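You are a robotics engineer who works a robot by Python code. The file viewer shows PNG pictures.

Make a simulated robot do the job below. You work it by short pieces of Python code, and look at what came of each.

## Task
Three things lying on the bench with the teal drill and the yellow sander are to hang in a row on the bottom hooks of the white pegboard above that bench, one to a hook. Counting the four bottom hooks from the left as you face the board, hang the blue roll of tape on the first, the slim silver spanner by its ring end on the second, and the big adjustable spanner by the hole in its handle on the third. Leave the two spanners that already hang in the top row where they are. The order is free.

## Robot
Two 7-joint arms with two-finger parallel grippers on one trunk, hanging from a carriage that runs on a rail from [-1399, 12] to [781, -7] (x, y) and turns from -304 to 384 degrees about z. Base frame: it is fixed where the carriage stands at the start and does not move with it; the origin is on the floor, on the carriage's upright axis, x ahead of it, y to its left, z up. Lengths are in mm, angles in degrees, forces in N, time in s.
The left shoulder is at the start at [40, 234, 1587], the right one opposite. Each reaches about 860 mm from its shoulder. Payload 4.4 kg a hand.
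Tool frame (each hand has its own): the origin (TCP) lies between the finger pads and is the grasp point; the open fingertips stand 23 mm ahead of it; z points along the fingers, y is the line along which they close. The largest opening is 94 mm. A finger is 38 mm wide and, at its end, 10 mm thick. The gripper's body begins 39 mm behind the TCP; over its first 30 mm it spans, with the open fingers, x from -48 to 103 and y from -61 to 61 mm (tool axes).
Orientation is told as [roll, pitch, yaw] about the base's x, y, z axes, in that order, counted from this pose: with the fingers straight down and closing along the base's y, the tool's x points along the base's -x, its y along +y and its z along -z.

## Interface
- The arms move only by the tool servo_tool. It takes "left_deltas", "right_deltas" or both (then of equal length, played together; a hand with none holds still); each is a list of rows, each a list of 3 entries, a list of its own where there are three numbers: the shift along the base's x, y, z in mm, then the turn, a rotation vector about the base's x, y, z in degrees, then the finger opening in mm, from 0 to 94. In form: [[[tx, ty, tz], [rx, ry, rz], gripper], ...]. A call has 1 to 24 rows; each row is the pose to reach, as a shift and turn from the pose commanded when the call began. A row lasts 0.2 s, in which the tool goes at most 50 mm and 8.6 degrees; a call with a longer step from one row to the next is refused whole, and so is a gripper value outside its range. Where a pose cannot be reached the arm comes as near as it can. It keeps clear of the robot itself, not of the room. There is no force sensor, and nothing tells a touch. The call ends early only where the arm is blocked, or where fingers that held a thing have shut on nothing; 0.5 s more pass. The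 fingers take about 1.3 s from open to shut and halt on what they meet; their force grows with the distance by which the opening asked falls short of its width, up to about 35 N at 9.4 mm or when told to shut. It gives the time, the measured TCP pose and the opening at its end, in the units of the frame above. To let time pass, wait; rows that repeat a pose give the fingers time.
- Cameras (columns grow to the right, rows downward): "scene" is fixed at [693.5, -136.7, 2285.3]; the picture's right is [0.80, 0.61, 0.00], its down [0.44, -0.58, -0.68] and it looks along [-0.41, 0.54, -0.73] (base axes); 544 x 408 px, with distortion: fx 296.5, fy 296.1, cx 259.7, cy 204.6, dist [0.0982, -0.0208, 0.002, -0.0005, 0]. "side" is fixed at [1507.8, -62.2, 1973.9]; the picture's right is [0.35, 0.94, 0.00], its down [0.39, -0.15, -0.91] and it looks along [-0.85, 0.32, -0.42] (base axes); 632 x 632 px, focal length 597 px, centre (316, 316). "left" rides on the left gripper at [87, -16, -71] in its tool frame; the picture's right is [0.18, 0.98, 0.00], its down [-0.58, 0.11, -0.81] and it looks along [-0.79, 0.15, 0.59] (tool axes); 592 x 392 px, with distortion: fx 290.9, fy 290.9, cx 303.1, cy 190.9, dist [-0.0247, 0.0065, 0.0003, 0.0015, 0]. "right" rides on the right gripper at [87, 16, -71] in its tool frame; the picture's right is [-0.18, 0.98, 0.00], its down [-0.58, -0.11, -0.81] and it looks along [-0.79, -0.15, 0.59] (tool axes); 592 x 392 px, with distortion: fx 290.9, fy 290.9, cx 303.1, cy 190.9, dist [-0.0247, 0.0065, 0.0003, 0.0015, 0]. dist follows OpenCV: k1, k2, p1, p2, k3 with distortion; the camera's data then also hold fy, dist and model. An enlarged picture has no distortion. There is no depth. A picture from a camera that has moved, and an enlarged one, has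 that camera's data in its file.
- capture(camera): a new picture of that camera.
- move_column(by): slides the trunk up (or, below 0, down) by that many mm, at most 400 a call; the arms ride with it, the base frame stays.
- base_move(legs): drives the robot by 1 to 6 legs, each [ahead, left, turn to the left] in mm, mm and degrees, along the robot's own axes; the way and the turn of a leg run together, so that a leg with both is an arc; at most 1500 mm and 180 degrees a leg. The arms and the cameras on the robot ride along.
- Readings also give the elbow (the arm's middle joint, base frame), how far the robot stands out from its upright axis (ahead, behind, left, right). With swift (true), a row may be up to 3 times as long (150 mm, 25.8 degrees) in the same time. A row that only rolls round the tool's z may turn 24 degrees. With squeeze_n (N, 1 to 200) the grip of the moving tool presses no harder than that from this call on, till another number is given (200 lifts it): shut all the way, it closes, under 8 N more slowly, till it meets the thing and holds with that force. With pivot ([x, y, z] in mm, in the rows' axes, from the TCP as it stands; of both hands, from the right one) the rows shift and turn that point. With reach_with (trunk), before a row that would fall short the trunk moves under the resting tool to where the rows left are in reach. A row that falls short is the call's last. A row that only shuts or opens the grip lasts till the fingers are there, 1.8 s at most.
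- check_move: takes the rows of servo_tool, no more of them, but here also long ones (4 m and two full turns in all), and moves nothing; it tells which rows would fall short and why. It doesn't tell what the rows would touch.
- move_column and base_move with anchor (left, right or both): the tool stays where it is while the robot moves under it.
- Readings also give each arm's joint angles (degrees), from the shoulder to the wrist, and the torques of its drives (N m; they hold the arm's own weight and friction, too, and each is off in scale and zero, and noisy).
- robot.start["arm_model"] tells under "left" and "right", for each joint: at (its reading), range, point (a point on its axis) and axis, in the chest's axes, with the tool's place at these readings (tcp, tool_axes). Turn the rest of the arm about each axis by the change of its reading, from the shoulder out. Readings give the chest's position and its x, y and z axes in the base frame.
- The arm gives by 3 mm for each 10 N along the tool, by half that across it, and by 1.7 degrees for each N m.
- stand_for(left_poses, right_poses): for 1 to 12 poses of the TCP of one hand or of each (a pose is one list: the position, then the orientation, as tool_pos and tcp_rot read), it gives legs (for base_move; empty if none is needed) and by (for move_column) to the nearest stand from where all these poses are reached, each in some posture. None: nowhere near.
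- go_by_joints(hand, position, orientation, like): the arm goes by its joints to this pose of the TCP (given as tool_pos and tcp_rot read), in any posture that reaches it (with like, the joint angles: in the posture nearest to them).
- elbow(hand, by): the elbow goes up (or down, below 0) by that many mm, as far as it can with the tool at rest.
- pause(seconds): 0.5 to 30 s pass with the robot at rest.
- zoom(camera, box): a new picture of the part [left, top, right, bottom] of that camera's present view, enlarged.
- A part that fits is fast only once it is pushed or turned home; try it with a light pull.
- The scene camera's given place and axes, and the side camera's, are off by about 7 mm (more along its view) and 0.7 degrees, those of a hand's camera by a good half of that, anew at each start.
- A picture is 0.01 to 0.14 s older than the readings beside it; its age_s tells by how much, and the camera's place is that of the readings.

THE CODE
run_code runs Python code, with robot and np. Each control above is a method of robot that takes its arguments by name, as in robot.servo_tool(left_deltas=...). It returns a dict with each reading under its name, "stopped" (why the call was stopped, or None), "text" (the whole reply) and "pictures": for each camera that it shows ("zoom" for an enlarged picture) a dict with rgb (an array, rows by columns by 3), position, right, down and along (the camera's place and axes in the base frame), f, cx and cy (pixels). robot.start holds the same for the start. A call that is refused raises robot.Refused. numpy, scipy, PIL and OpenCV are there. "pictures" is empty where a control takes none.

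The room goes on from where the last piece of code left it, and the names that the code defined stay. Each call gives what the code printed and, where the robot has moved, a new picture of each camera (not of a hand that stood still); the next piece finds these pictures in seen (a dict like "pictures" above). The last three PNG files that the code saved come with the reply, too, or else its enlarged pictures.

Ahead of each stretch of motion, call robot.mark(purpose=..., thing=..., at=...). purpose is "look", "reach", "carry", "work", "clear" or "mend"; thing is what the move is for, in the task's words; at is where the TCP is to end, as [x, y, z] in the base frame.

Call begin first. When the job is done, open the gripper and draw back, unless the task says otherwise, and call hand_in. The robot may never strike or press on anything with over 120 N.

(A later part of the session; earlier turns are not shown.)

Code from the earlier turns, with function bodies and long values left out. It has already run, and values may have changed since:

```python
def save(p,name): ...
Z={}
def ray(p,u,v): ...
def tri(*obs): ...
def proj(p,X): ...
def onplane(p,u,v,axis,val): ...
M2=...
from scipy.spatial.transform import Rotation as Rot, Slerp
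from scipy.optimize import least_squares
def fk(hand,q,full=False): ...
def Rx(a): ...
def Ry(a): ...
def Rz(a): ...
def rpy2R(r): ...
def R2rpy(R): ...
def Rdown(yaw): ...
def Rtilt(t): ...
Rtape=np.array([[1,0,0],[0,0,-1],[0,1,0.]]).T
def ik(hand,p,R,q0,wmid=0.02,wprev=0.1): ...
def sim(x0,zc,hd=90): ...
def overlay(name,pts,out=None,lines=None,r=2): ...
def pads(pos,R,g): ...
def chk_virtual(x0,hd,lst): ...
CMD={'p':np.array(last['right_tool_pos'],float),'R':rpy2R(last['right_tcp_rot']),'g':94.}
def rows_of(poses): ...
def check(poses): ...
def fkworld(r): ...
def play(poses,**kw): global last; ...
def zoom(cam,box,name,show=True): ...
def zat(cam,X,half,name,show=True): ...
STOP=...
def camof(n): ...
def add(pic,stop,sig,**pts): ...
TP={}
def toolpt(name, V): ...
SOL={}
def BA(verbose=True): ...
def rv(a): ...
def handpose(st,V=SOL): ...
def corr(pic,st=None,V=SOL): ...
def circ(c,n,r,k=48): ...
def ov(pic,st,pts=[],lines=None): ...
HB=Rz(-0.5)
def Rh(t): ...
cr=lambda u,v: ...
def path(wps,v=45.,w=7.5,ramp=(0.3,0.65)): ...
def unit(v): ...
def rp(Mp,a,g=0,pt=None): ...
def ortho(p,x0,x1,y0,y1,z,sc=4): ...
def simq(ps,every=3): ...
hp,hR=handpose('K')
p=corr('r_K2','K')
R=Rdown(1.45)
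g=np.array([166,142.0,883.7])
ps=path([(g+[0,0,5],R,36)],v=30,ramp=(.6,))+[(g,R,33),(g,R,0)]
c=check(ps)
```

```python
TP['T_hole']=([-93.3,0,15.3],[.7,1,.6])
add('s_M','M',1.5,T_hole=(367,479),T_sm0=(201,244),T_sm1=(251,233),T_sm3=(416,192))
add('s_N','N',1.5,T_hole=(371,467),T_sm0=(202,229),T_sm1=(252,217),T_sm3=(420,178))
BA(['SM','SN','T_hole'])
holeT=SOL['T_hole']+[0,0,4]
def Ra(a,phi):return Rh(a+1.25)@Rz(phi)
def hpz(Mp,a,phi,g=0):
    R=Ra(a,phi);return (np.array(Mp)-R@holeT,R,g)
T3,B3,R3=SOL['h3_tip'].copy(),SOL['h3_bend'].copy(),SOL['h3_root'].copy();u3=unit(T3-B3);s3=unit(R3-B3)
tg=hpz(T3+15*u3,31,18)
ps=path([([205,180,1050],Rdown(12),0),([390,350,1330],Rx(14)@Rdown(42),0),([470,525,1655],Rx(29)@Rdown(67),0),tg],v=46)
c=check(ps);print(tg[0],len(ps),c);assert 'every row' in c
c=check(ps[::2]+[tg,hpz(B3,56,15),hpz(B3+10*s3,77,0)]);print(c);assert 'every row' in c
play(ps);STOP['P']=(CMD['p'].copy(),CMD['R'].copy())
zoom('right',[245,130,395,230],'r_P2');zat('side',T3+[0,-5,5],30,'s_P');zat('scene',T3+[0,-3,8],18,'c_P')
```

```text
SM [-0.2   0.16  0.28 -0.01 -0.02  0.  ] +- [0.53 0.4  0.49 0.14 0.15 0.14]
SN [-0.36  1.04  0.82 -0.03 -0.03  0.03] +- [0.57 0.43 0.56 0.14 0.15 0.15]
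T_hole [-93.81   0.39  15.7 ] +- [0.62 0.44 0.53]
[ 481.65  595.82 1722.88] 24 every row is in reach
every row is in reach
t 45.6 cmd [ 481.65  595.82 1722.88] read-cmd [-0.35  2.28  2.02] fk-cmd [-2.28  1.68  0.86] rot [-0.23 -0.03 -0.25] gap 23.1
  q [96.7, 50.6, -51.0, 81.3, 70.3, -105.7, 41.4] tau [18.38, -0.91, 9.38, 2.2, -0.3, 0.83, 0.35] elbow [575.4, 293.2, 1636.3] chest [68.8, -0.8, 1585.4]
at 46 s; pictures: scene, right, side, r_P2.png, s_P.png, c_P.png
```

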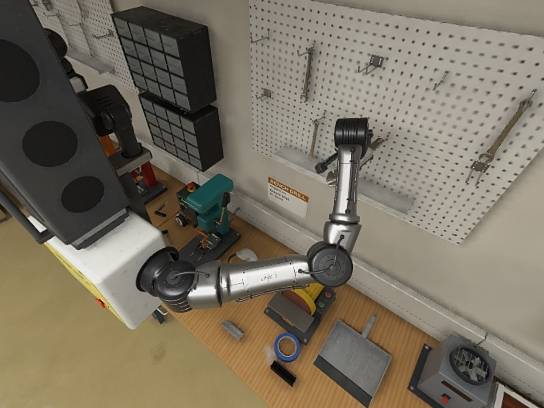

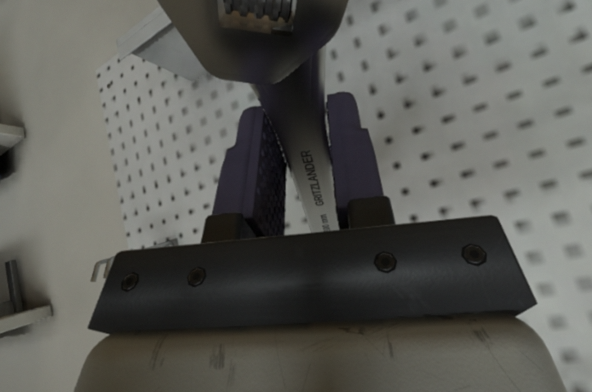

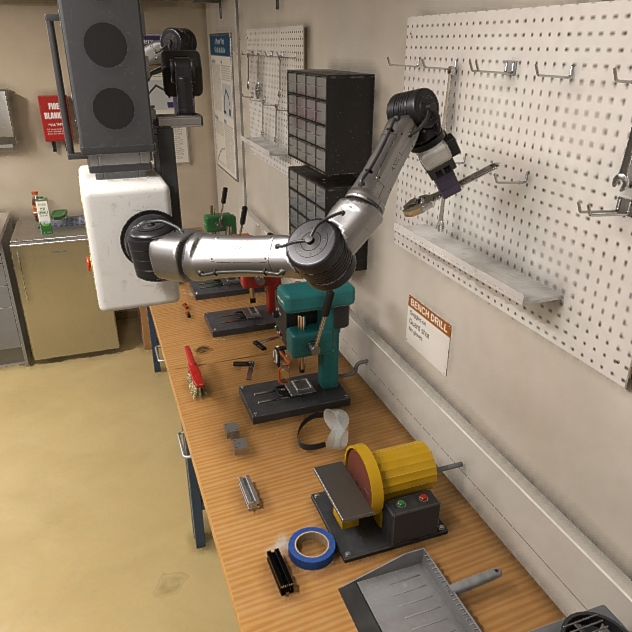

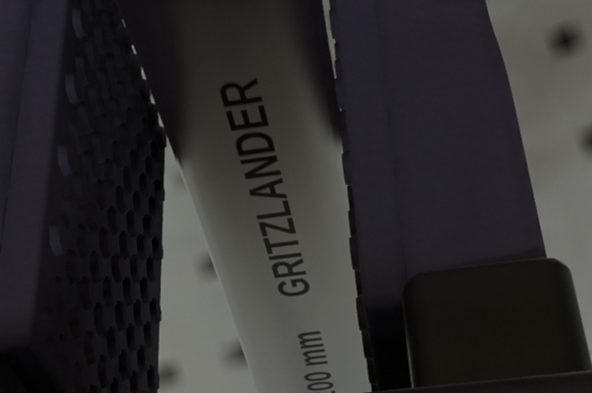

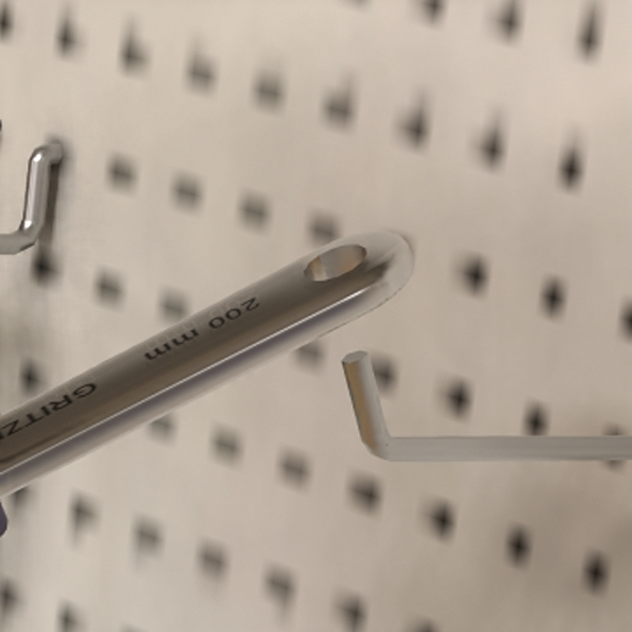

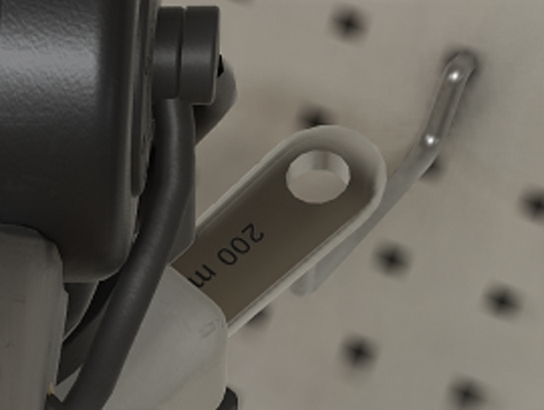

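```python
def xfer(a,uv,b):
    o,d=ray(Z[a],*uv);return proj(Z[b],o+d*1000)
print(xfer('c_h3',(302,189),'c_P'),xfer('c_h3',(318.5,145),'c_P'),xfer('s_h3',(134,273),'s_P'))
tipF,e=tri((corr('s_h3'),134,273),(corr('c_h3'),217,256));print('tip by fixed cams',tipF,e,T3)
def holeerr(sn,suv,cn,cuv):
    a,e=tri((corr(sn),*suv),(corr(cn),*cuv))
    act=a-tipF+T3;exp=CMD['p']+CMD['R']@SOL['T_hole']
    print('hole top',act,e,'expected',exp,'err',act-exp);return act-exp
err=holeerr('s_P',(335.5,263),'c_P',(317.5,177))
```

```text
[428.69 139.21] [452.45  75.88] [355.14 357.07]
tip by fixed cams [ 510.52  688.4  1740.2 ] [0.1, 0.1] [ 511.05  687.98 1740.3 ]
hole top [ 510.96  680.89 1758.27] [0.1, 0.1] expected [ 511.    679.51 1757.27] err [-0.04  1.38  0.99]
at 46 s; pictures: none, as the robot has not moved
```

```python
CMD['p']=CMD['p']+[-.3,1.4,1.0]
ps=[hpz(T3+d*u3,a,18) for d,a in [(11.5,31),(8,31),(5,31),(2.5,31),(0,31),(-3,31.5),(-6,32),(-8.5,33)]]
c=check(ps);assert 'every row' in c
play(ps);STOP['Q']=(CMD['p'].copy(),CMD['R'].copy())
zoom('right',[245,130,395,230],'r_Q2');zat('side',T3+[0,-5,5],30,'s_Q');zat('scene',T3+[0,-3,8],18,'c_Q')
```

```text
t 47.7 cmd [ 481.71  606.89 1698.6 ] read-cmd [ 0.79 -0.19 -0.5 ] fk-cmd [-1.1  -0.23 -0.31] rot [-0.05  0.04 -0.03] gap 23.1
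  q [92.8, 52.1, -50.5, 83.9, 69.0, -101.3, 42.0] tau [18.99, -0.63, 9.0, 2.58, -0.37, 0.66, 0.34] elbow [582.1, 292.1, 1618.6] chest [68.8, -0.8, 1585.4]
at 48 s; pictures: scene, right, side, r_Q2.png, s_Q.png, c_Q.png
```

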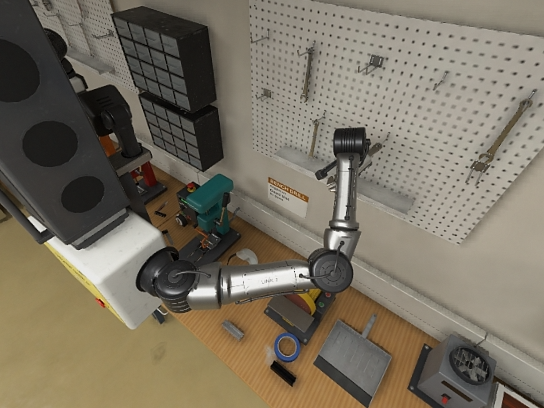

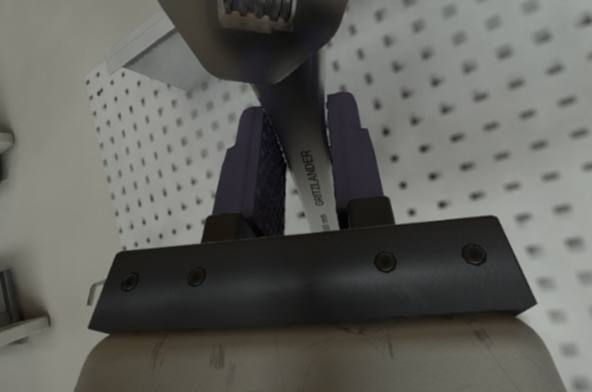

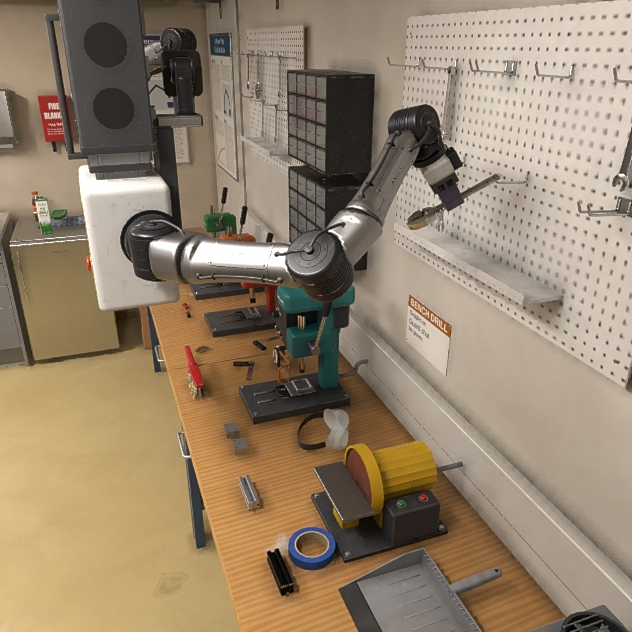

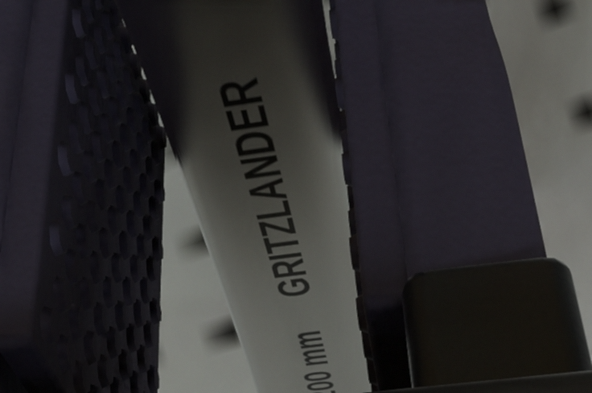

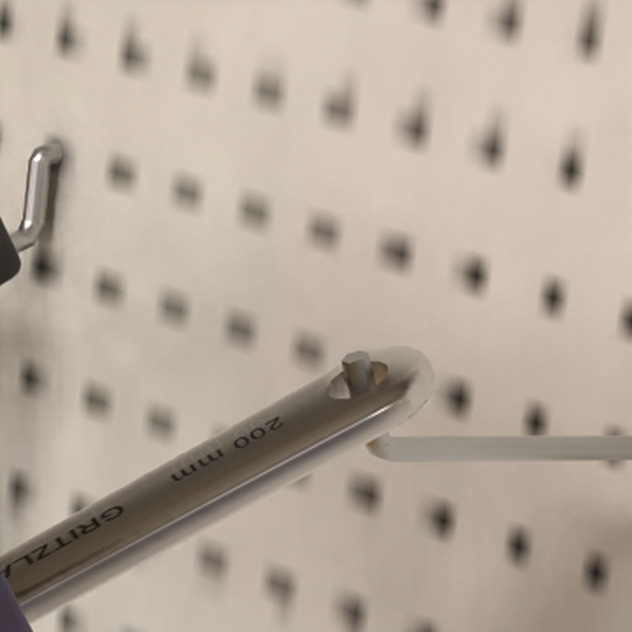

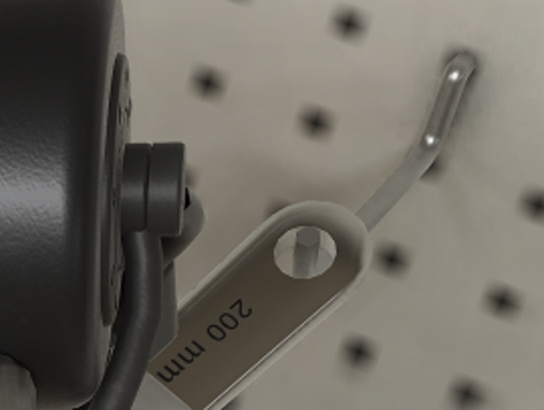

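```python
tipF,_=tri((corr('s_Q'),355.5,357.5),(corr('c_Q'),308,236))
err=holeerr('s_Q',(358,380.5),'c_Q',(304.5,253));assert np.linalg.norm(err)<2.5
def segd(P_,A,B):
    t=np.clip((P_-A)@(B-A)/((B-A)@(B-A)),0,1);return np.linalg.norm(P_-(A+t[:,None]*(B-A)),axis=1)
def clr(Mp,a):
    zz=HB@np.array([0,np.sin(np.radians(a)),-np.cos(np.radians(a))]);up=HB@np.array([0,np.cos(np.radians(a)),np.sin(np.radians(a))])
    return [np.minimum(segd(Q,T3,B3),segd(Q,B3,R3)).min()-2.4 for Q in [Mp+sg*5.6*up+np.linspace(-4,4,17)[:,None]*zz for sg in(1,-1)]],up
key=[]
for s_,a,phi in [(-9,35,17.5),(-7,38,17),(-5.3,41,16),(-4,44,15),(-2.8,47,14),(-1.8,50,13),(-.9,53,12),(0,56,10.5),(.9,59,9),(1.8,62,7.5),(2.8,65,6),(4,68,4.5),(5.3,70.5,3),(6.7,72.5,1.8),(8,74,.7),(9,75,0)]:
    m0=B3+(-s_*u3 if s_<0 else s_*s3);up=clr(m0,a)[1]
    o=max(np.linspace(-2,3,51),key=lambda o:min(clr(m0+o*up,a)[0]));key.append((m0+o*up,a,phi));print(s_,a,round(o,1),np.round(clr(m0+o*up,a)[0],1))
CMD['p']=CMD['p']+err*.85
ps=[hpz(*k) for k in key]
c=check(ps);assert 'every row' in c
play(ps);STOP['R']=(CMD['p'].copy(),CMD['R'].copy())
zoom('right',[245,130,395,230],'r_R2',False);zat('side',T3+[0,-5,5],30,'s_R');zat('scene',T3+[0,10,-10],18,'c_R');zat('side',B3+[0,-20,-100],80,'s_R2')
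```

```text
hole top [ 511.33  688.91 1735.87] [0.2, 0.2] expected [ 511.05  689.32 1735.9 ] err [ 0.28 -0.41 -0.03]
-9 35 0.0 [2.4 2.4]
-7 38 0.0 [2.2 2.2]
-5.3 41 0.0 [1.9 1.9]
-4 44 0.2 [1.8 1.7]
-2.8 47 0.4 [1.7 1.8]
-1.8 50 0.8 [1.7 1.6]
-0.9 53 1.1 [1.6 1.7]
0 56 1.5 [1.6 1.7]
0.9 59 1.1 [1.6 1.7]
1.8 62 0.8 [1.7 1.6]
2.8 65 0.4 [1.7 1.8]
4 68 0.2 [1.8 1.7]
5.3 70.5 0.0 [1.8 1.8]
6.7 72.5 0.0 [2. 2.]
8 74 0.0 [2.2 2.2]
9 75 0.0 [2.3 2.3]
t 51.4 cmd [ 511.22  663.77 1635.71] read-cmd [-1.22  0.33 -0.21] fk-cmd [-2.03 -0.07 -1.05] rot [-0.05  0.    0.1 ] gap 23.1
  q [70.8, 63.1, -48.9, 96.1, 43.1, -47.8, 37.3] tau [18.43, 3.92, 11.76, 2.36, -0.55, 1.07, 0.27] elbow [626.0, 230.9, 1543.0] chest [68.8, -0.8, 1585.2]
at 51 s; pictures: scene, right, side, s_R.png, c_R.png, s_R2.png
```

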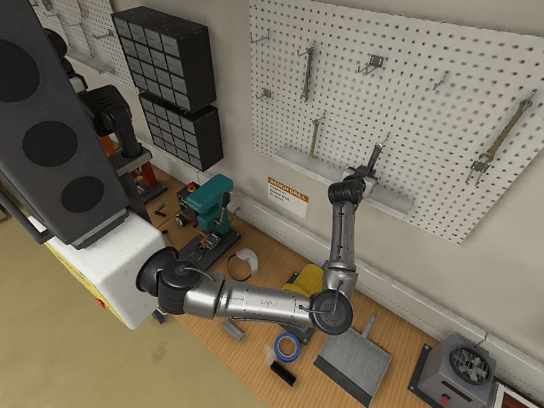

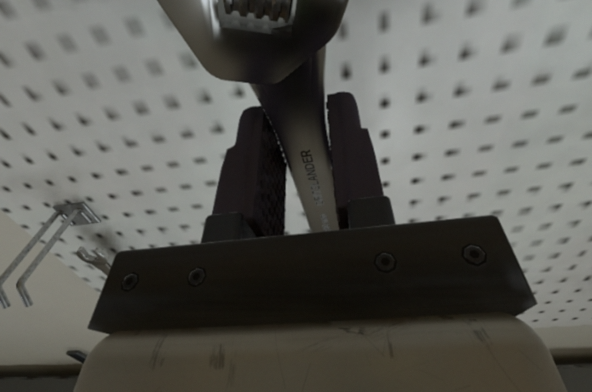

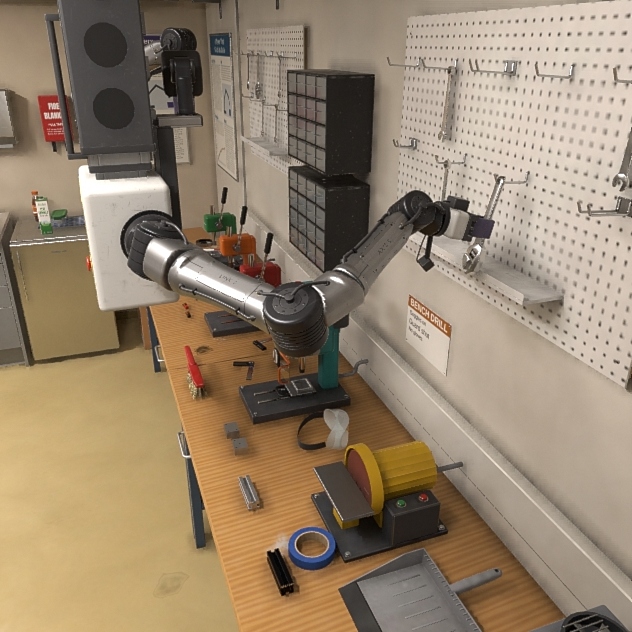

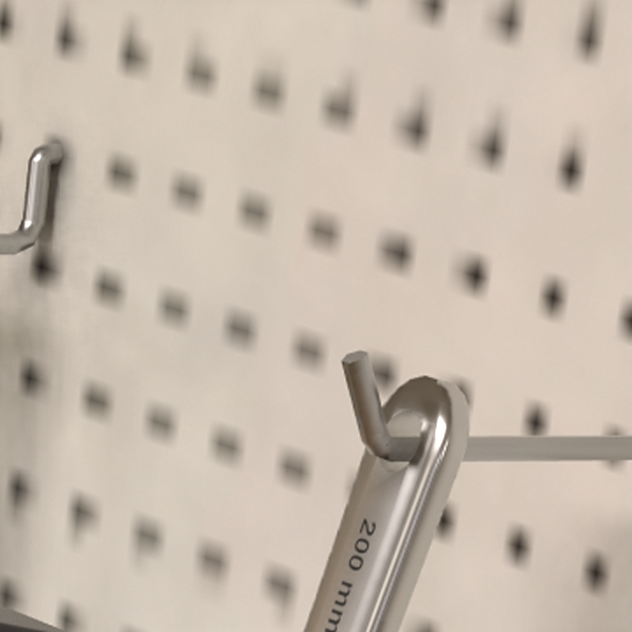

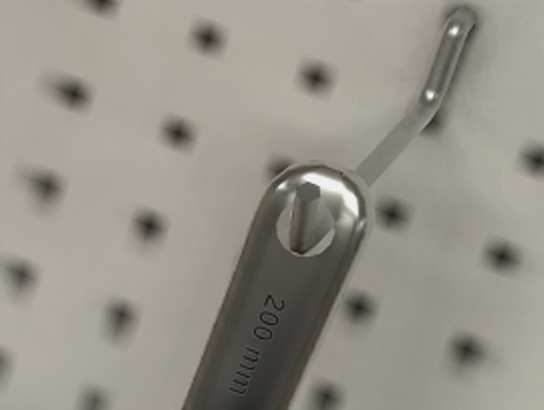

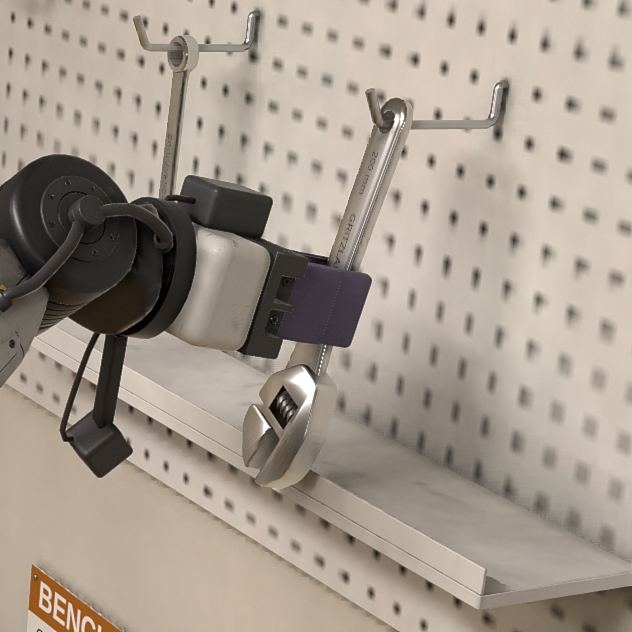

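```python
err=holeerr('s_R',(399,441),'c_R',(305,227))
hp=CMD['p']+err;hR=CMD['R']
jaw=hp+hR@np.array([195.5-93.8,1.5,9.6]);print('jaw tip front',jaw)
zat('side',jaw+[0,10,15],25,'s_R3',False)
lip=[SOL['lipL'],SOL['lipR']]
ov('s_R3',None,pts=[jaw,jaw+hR@[0,0,14.4]],lines=[[lip[0]+(lip[1]-lip[0])*t for t in np.linspace(.5,.9,5)],[[511,673.6,1542],[511,673.6,1528],[511,720,1528]]])
ov('s_R',None,lines=[circ(hp+hR@SOL['T_hole'],hR[:,2],5.8),[T3,B3,R3]])
print(onplane(corr('s_R2'),256,481,0,jaw[0]))
print('grip change',np.abs(Z['r_R2']['rgb'].astype(int)-Z['r_Q2']['rgb']).mean());save(Z['r_R2'],'r_R2.png')
```

```text
hole top [ 509.92  701.26 1723.41] [0.1, 0.1] expected [ 511.16  701.32 1723.1 ] err [-1.24 -0.06  0.31]
jaw tip front [ 508.35  648.88 1534.95]
[ 508.35  648.87 1535.11]
grip change 18.895684329367537
at 51 s; pictures: s_R3_o.png, s_R_o.png, r_R2.png
```

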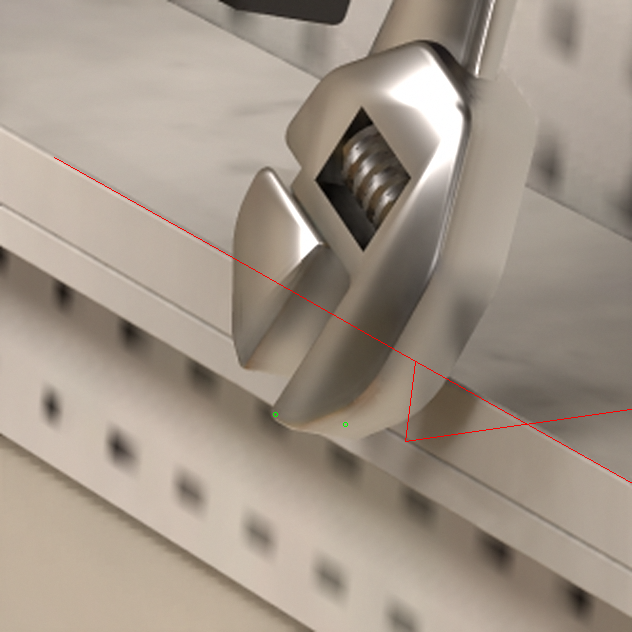

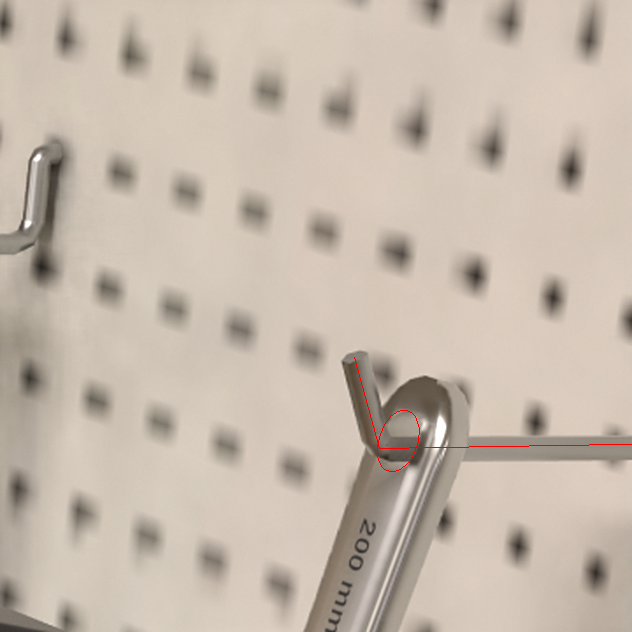

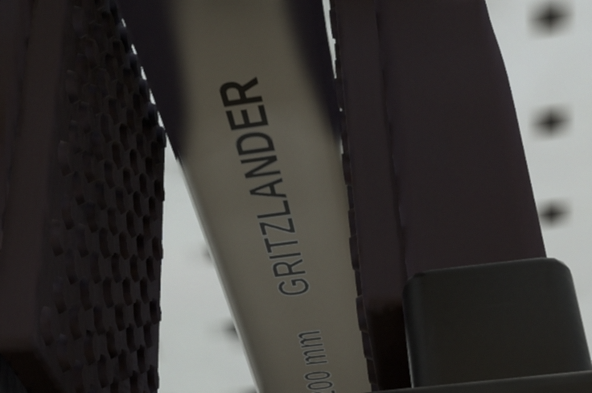

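```python
CMD['p']=CMD['p']+err*[.9,1,.5]
a=77.1;up=HB@np.array([0,np.cos(np.radians(a)),np.sin(np.radians(a))])
e1=hpz(B3+9.6*s3-1.2*up,76.2,.2);e2=hpz(B3+10*s3-2.4*up,a,.3)
play([e1,e2])
p0,R,_=e2;back=-R[:,2]
robot.mark(purpose='clear',thing='big adjustable spanner',at=list(map(float,p0+70*back)))
play([(p0,R,44),(p0+10*back,R,48),(p0+35*back,R,50),(p0+70*back,R,50)]);STOP['U']=(CMD['p'].copy(),CMD['R'].copy())
zat('side',T3+[0,-5,5],30,'s_U');zat('right',B3,60,'r_U');zat('side',B3+[0,-20,-100],80,'s_U2')
```

```text
t 52.1 cmd [ 510.76  667.43 1631.85] read-cmd [0.04 0.17 0.25] fk-cmd [-1.29 -0.28 -0.02] rot [-0.14  0.16  0.12] gap 23.1
  q [69.4, 62.9, -48.3, 95.9, 40.8, -45.4, 38.9] tau [16.58, 4.3, 11.71, 2.9, -0.61, 1.11, 0.24] elbow [623.7, 232.1, 1537.3] chest [68.8, -0.7, 1585.2]
t 54.2 cmd [ 510.16  598.87 1645.99] read-cmd [ 1.94 -0.67 -0.29] fk-cmd [ 0.67 -0.46 -1.04] rot [-0.14  0.14 -0.18] gap 51.4
  q [65.9, 72.6, -45.0, 109.2, 42.1, -48.8, 45.1] tau [13.03, 5.47, 10.38, 1.55, -0.46, 0.8, 0.23] elbow [654.2, 176.4, 1553.3] chest [68.8, -0.7, 1585.2]
at 54 s; pictures: scene, right, side, s_U.png, r_U.png, s_U2.png
```

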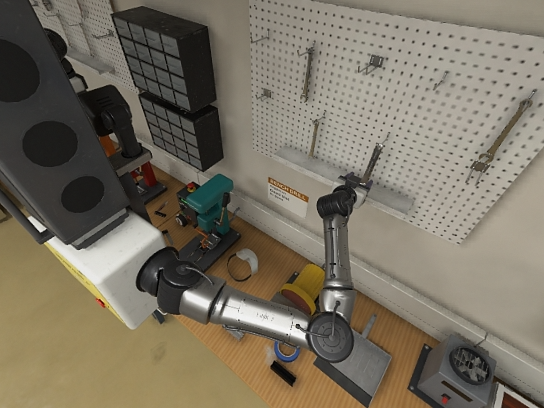

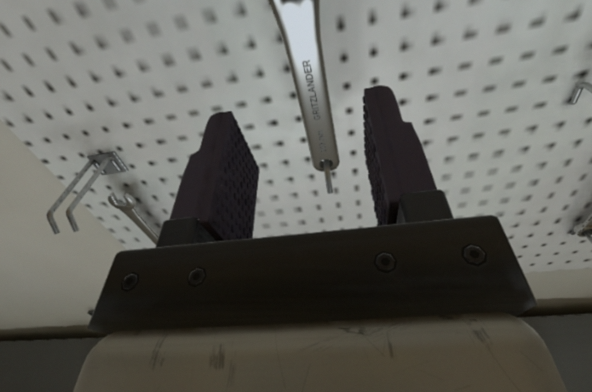

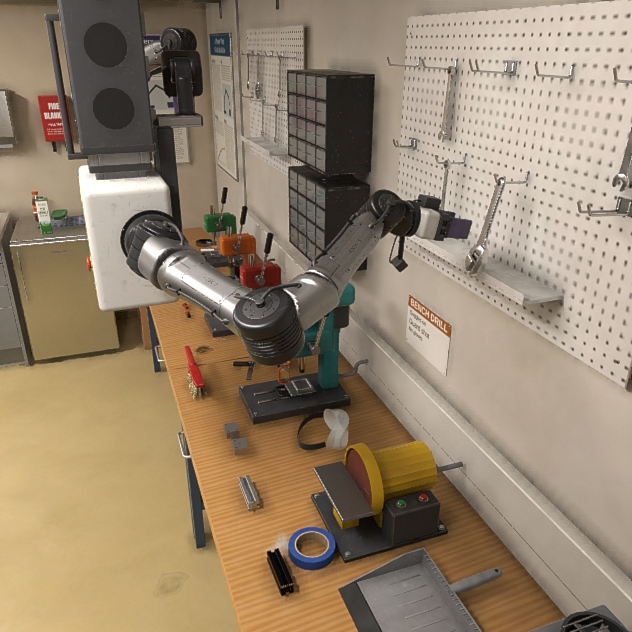

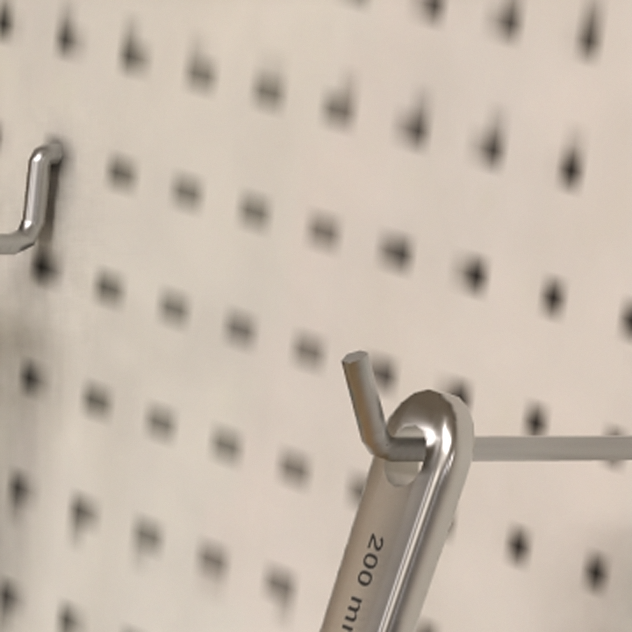

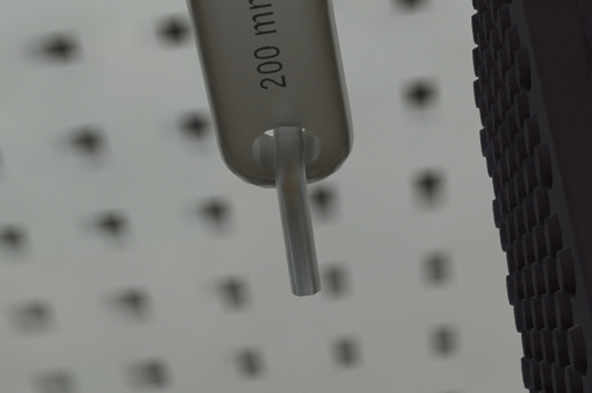

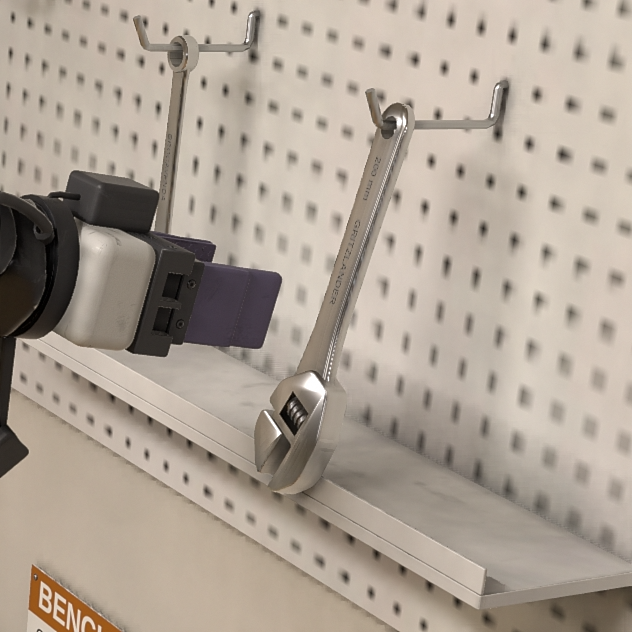

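```python
obs_o=[('s_tape',None,uv) for uv in [(82,285),(538,285),(310,115),(310,463)]]+[('c_tape',None,uv) for uv in [(263,64),(387,200),(141,192),(263,324)]]+[('r_blkA','A',uv) for uv in [(281,265),(562,290),(400,189)]]
obs_i=[('s_tape',None,uv) for uv in [(156,285),(463,285),(310,168),(310,403)]]+[('c_tape',None,uv) for uv in [(180,192),(347,192),(263,105),(263,280)]]+[('r_blkA','A',uv) for uv in [(331,280),(400,233)]]
def rs(x):
    return [np.linalg.norm(onplane(corr(n,st),*uv,2,x[2])[:2]-x[:2])-r_ for ob,r_ in((obs_o,x[3]),(obs_i,x[4])) for n,st,uv in ob]
so=least_squares(rs,[500,305,887,56,38]);print(so.x,np.round(so.fun,1))
TC=so.x[:3].copy();RO,RI=so.x[3:]
print('bottom',onplane(corr('s_tape'),312,539,0,TC[0]+RO*.94))
for k in ['sandbase','sandtab1','sandtab2']:print(k,tri(*[(corr(n),u,v) for n,u,v in M2[k]]))
for k in ['blk_c2','h1_tipL','h1_tipR','h1_bendL','h1_bendR','h1_rootL','h1_rootR']:print(k,SOL[k])
```

```text
[501.55 305.63 884.91  56.13  37.76] [-0.2  0.1 -0.  -0.2 -0.3 -0.3 -0.7  0.4 -0.1  1.3 -0.1 -0.   0.1  0.2  0.   0.   0.1 -0.5  0.7  0.1 -0.6]
bottom [554.31 286.97 860.26]
sandbase (array([562.41, 366.39, 869.98]), [0.4, 0.4])
sandtab1 (array([544.9 , 367.62, 978.01]), [1.1, 1.1])
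sandtab2 (array([347.74, 367.47, 978.25]), [0.8, 0.8])
blk_c2 [489.24 226.23 888.55]
h1_tipL [  17.94  717.32 1738.59]
h1_tipR [  40.54  716.85 1738.81]
h1_bendL [  17.99  725.8  1720.22]
h1_bendR [  40.43  724.93 1721.02]
h1_rootL [  18.56  770.16 1719.27]
h1_rootR [  40.67  769.81 1718.51]
at 54 s; pictures: none, as the robot has not moved
```

```python
R=Rdown(135);g=np.r_[TC[:2]+44.4*R[:2,1],886.5]
ps=path([([505,530,1585],Rz(4)@Rtilt(70),50),([493,395,1320],Rz(22)@Rtilt(34),48),(g+[1,4,110],R,46),(g,R,46)],v=47,w=8,ramp=(.35,.7))+[(g,R,0)]
c=check(ps);print(g,len(ps),c);assert 'every row' in c
robot.mark(purpose='reach',thing='blue roll of tape',at=list(map(float,g)))
play(ps,squeeze_n=18);STOP['V']=(CMD['p'].copy(),CMD['R'].copy())
zat('side',TC+[-10,-15,15],50,'s_V')
```

```text
[470.16 274.23 886.5 ] 21 every row is in reach
t 60.1 cmd [470.16 274.23 886.5 ] read-cmd [ 1.54 -0.13 -1.8 ] fk-cmd [ 0.67  1.13 -2.04] rot [-0.07 -0.07 -0.1 ] gap 22.0
  q [22.9, 48.3, -89.2, 69.6, 49.7, -31.5, -0.3] tau [7.16, 10.32, 5.07, 2.19, 0.13, 0.01, 0.21] elbow [562.5, 151.4, 1333.9] chest [68.9, -0.7, 1585.5]
at 60 s; pictures: scene, right, side, s_V.png
```

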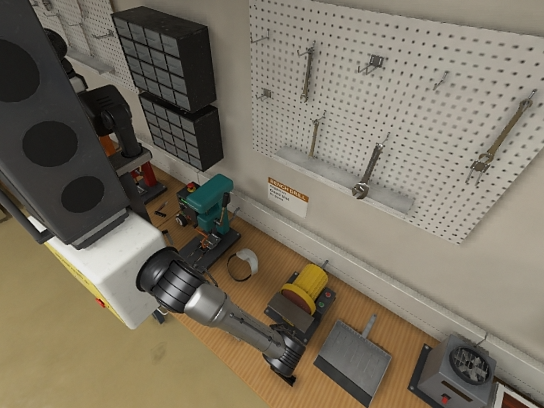

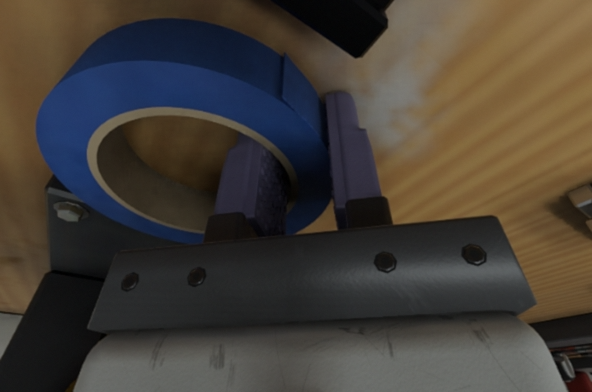

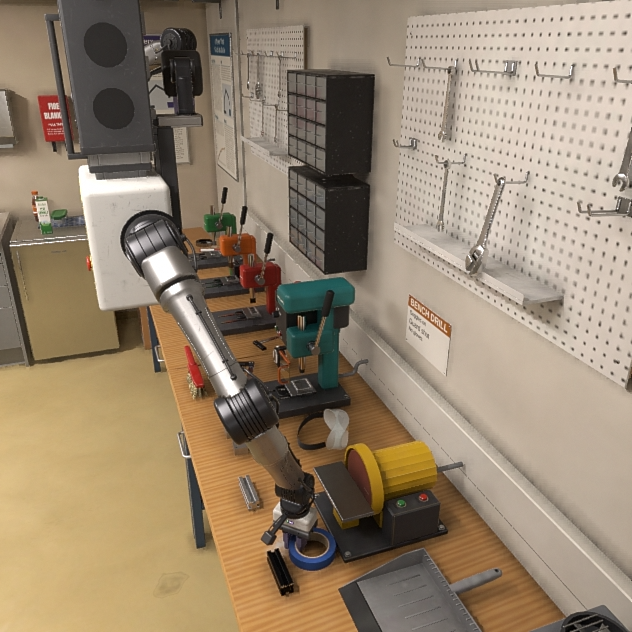

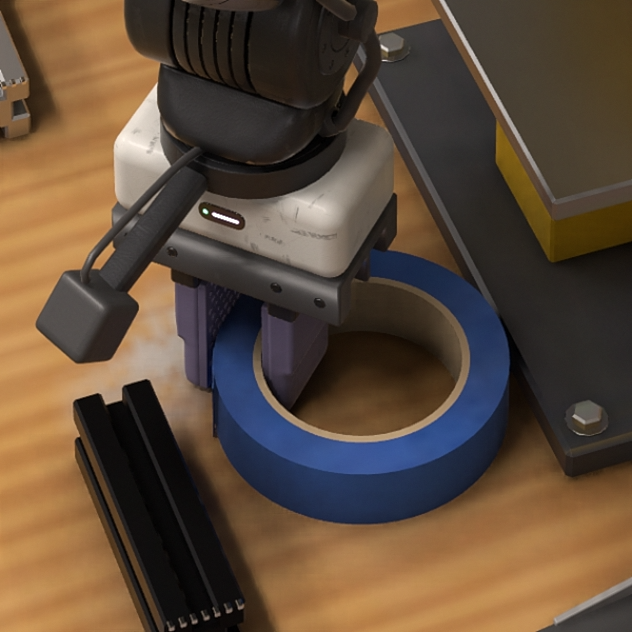

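```python
zoom('right',[0,0,360,240],'r_V',False)
def fit_tape(n,outer,inner):
    STOP['_']=(np.zeros(3),np.eye(3));p=corr(n,'_')
    so=least_squares(lambda x:[np.linalg.norm(onplane(p,*uv,2,x[2])[:2]-x[:2])-r_ for ob,r_ in((outer,RO),(inner,RI)) for uv in ob],[0,-44,1]);return so.x,so.fun
Z['rightV']=seen['right'];print(fit_tape('rightV',[(37,128),(140,60),(130,230),(281,97)],[(97,155),(165,115),(160,222)]))
tapeT=np.array([0,-44.6,12.8]);RT=HB@Rtape
H1=(SOL['h1_bendL']+SOL['h1_bendR']+SOL['h1_rootL']+SOL['h1_rootR'])/4;print(H1)
pre=np.array([H1[0]-.5,678,1716])-RT@tapeT
sl=Slerp([0,1],Rot.from_matrix([R,RT]))
ps=path([(g+[-4,-18,60],R,0),(g+[-20,-14,150],sl(.04).as_matrix(),0),([330,385,1300],sl(.42).as_matrix(),0),([110,560,1600],sl(.9).as_matrix(),0),(pre,RT,0)],v=48.5,ramp=(.3,.7))
c=check(ps);print(pre,len(ps),c);assert 'every row' in c
robot.mark(purpose='carry',thing='blue roll of tape',at=[29,735,1642])
play(ps);STOP['W']=(CMD['p'].copy(),CMD['R'].copy())
zoom('right',[0,0,360,240],'r_W');zat('side',H1+[0,-40,0],40,'s_W');zat('scene',H1+[0,-40,0],30,'c_W')
```

```text
(array([  0.89, -41.62,  -2.75]), array([-0.79, -0.25,  0.55, -0.08,  0.4 ,  0.7 , -0.29]))
[  29.41  747.68 1719.75]
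[  28.8  665.2 1671.4] 24 every row is in reach
t 65.4 cmd [  28.8  665.2 1671.4] read-cmd [-0.3 -2.3 -0.4] fk-cmd [ 1.06 -2.42 -1.38] rot [ 0.2 -0.  -0. ] gap 22.0
  q [89.6, 9.6, -76.3, 89.3, 1.5, -80.9, -13.9] tau [21.83, 0.39, 10.14, 1.85, -1.1, 0.34, 0.3] elbow [332.0, 413.3, 1592.1] chest [71.2, -1.2, 1588.4]
at 65 s; pictures: scene, right, side, r_W.png, s_W.png, c_W.png
```

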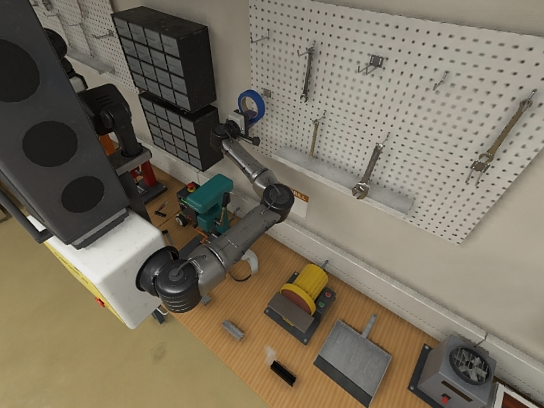

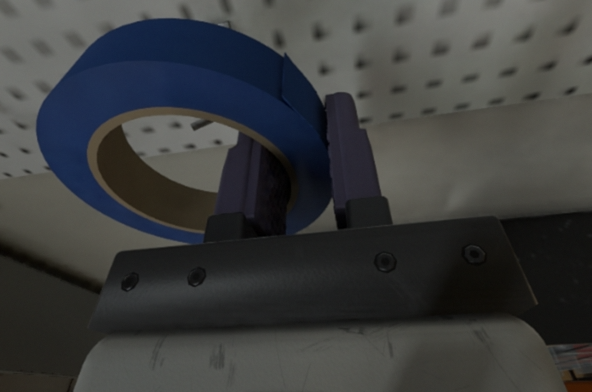

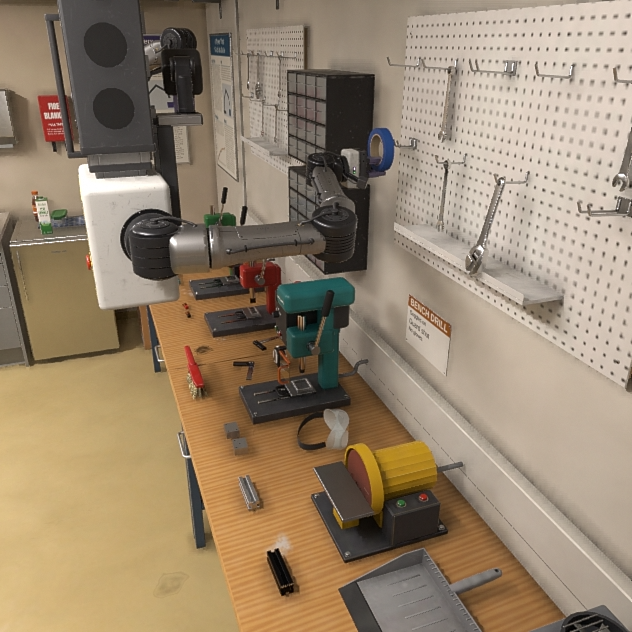

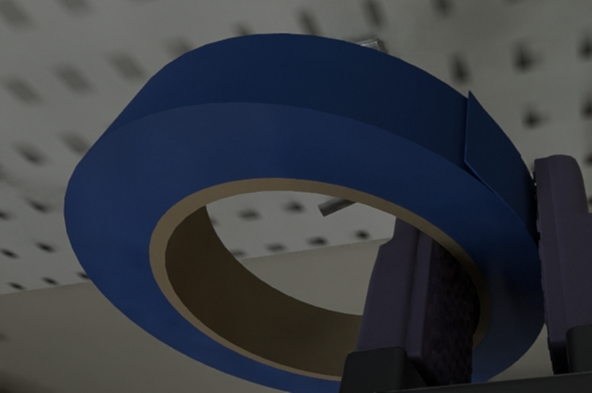

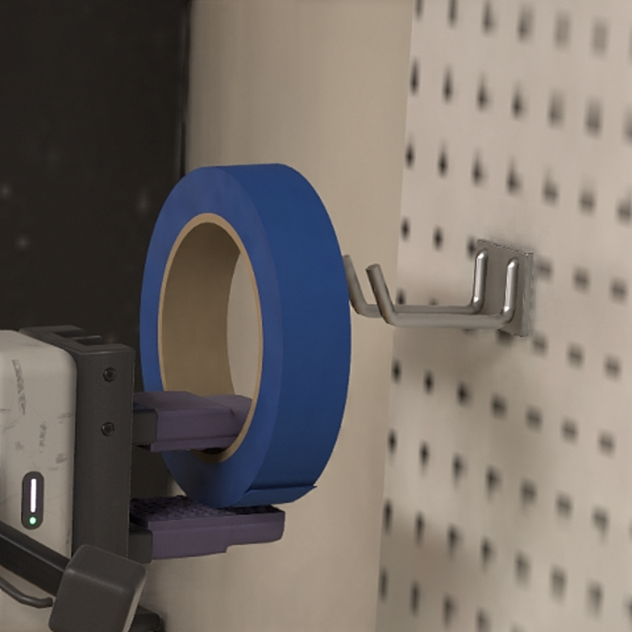

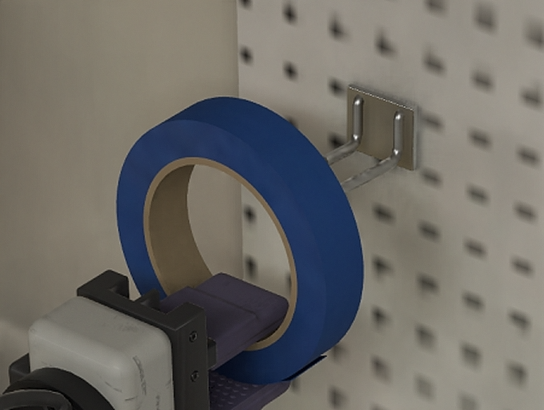

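```python
STOP['W']=(CMD['p']+[.6,-2,-.8],CMD['R'].copy())
add('s_W','W',1.5,T_sp0=(109,375),T_sp1=(108,429));add('c_W','W',1.5,T_sp0=(194,336),T_sp1=(193,376));add('r_W','W',2,h1_tipL=(321,211))
BA(['SW','h1_tipL','h1_tipR','h1_bendR','h1_rootR'])
hp,hR=handpose('W')
oo=[('s_W',(141,320)),('s_W',(283,355)),('s_W',(207,167)),('c_W',(116,210)),('c_W',(185,120)),('c_W',(327,290)),('r_W',(65,213)),('r_W',(240,102)),('r_W',(466,161))]
oi=[('s_W',(162,325)),('s_W',(259,350)),('s_W',(207,222)),('c_W',(149,225)),('c_W',(196,165)),('c_W',(290,282)),('r_W',(165,255)),('r_W',(275,191))]
def rs(x):
    n=unit(np.array([x[3],1,x[4]]));out=[]
    for ob,r_ in((oo,RO),(oi,RI)):
        for nm,uv in ob:
            o,d=ray(corr(nm,'W'),*uv);X=o+d*((x[:3]-o)@n)/(d@n);out.append(np.linalg.norm(X-x[:3])-r_)
    return out
so=least_squares(rs,[29,664,1716,0,0]);print(so.x,np.degrees(so.x[3:]),np.round(so.fun,1));print('in tool',hR.T@(so.x[:3]-hp),hp-CMD['p'])
TF=so.x.copy()
```

```text
SW [-0.25 -0.31  0.26  0.   -0.01 -0.03] +- [0.52 0.5  0.47 0.14 0.15 0.14]
h1_tipL [  17.78  717.9  1738.15] +- [0.91 0.8  0.59]
h1_tipR [  40.68  717.22 1738.48] +- [1.23 0.97 0.7 ]
h1_bendR [  40.58  725.3  1720.68] +- [1.25 0.99 0.71]
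h1_rootR [  40.84  770.18 1718.16] +- [1.3  1.06 0.73]
[  28.1   663.41 1715.54    0.01    0.04] [0.39 2.49] [-0.3 -0.4 -0.2 -0.3  0.4  0.5 -0.5 -0.1  0.9  0.7  0.1  0.3 -0.   0.3 -0.3  0.3  0.1]
in tool [ -1.05 -44.68   0.51] [ 0.35 -2.31 -0.54]
at 65 s; pictures: none, as the robot has not moved
```

```python
CMD['p']=CMD['p']+[.3,-1.6,-.3]
tapeT=np.array([-1,-45.2,12.8])
def tp(c,a):
    R=Rx(a)@RT;return (np.array(c)-R@tapeT,R,0)
ps=path([tp([29.1,712,1715.5],-1.5),tp([29.3,738,1713],-3),tp([29.4,746,1702],-3.5),tp([29.4,747,1686.6],-3.5)],v=15,ramp=(.3,.7))
c=check(ps);print(len(ps),c);assert 'every row' in c
play(ps)
zat('side',H1+[0,-20,-20],40,'s_X');zat('scene',H1+[0,-10,-20],30,'c_X');zoom('right',[0,60,300,260],'r_X')
```

```text
8 every row is in reach
t 67.4 cmd [  30.29  731.46 1642.27] read-cmd [-0.59  0.64  2.03] fk-cmd [0.58 0.04 0.76] rot [ 0.2  -0.17 -0.  ] gap 22.0
  q [88.0, 5.8, -75.7, 73.2, 2.6, -69.0, -15.4] tau [21.72, -0.03, 8.9, 2.12, -0.53, -0.03, 0.27] elbow [310.5, 416.2, 1585.7] chest [71.2, -1.1, 1588.3]
at 67 s; pictures: scene, right, side, s_X.png, c_X.png, r_X.png
```

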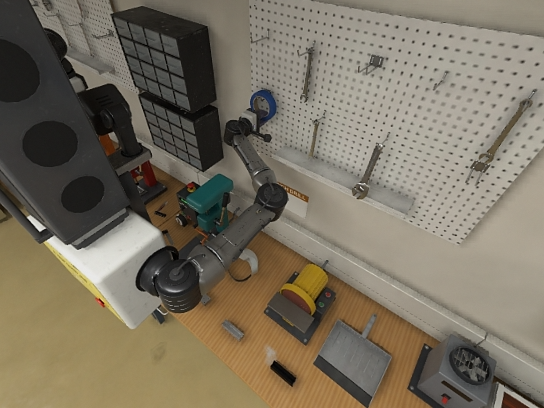

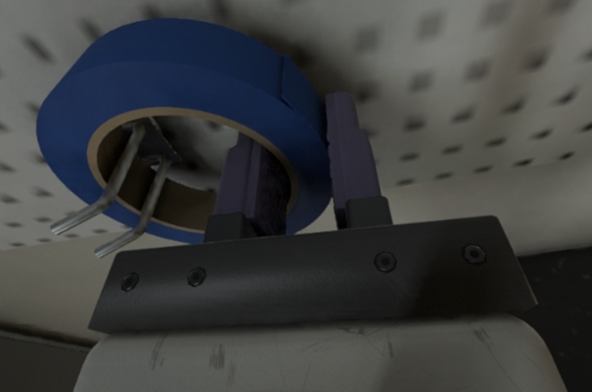

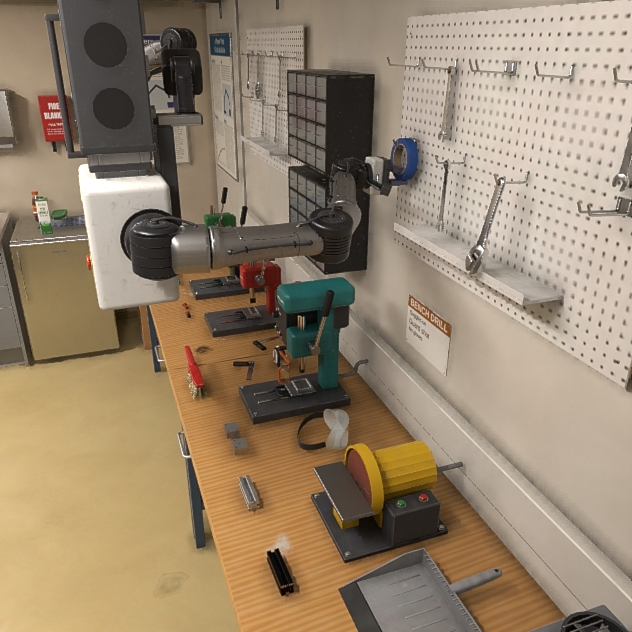

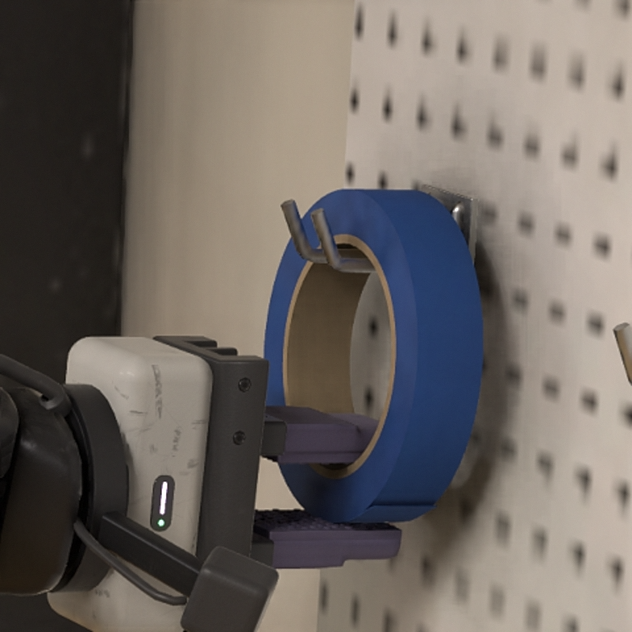

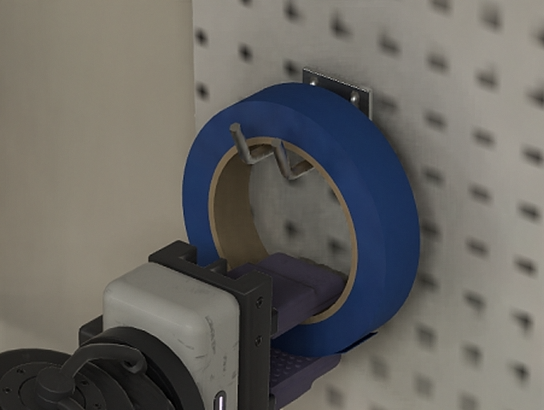

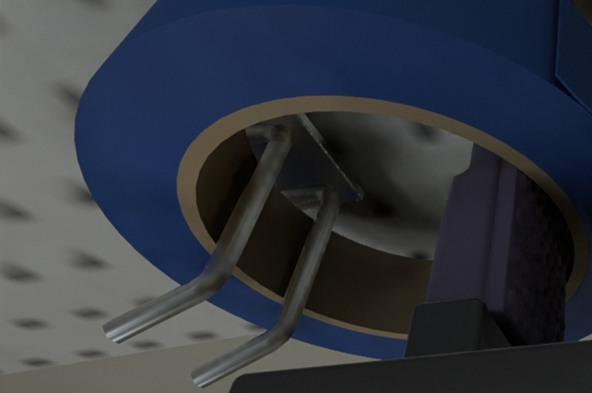

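```python
p0=CMD['p']+[0,0,-1.5];R=CMD['R'];back=-R[:,2]
end=p0+150*back+[30,0,0]
ps=[(p0,R,0),(p0,R,46),(p0+12*back,R,46),(p0+40*back,R,46),(p0+80*back+[7,0,0],R,60),(p0+120*back+[19,0,0],R,80),(p0+142*back+[27,0,0],R,94),(end,R,94)]
c=check(ps);print(c);assert 'every row' in c
robot.mark(purpose='clear',thing='blue roll of tape',at=list(map(float,end)))
play(ps)
zoom('side',[370,110,560,300],'s_end');zoom('scene',[230,25,544,260],'c_end');zoom('side',[180,420,380,620],'s_items3')
```

```text
every row is in reach
t 69.8 cmd [  58.98  581.74 1649.92] read-cmd [1.62 2.66 0.78] fk-cmd [0.6  2.38 0.58] rot [ 0.    0.03 -0.2 ] gap 93.3
  q [88.6, 16.1, -75.4, 108.8, 5.8, -94.8, -13.7] tau [19.04, -1.16, 10.86, 0.69, -1.04, 0.25, 0.23] elbow [375.9, 410.7, 1581.8] chest [69.0, -0.8, 1581.7]
at 70 s; pictures: scene, right, side, s_end.png, c_end.png, s_items3.png
```

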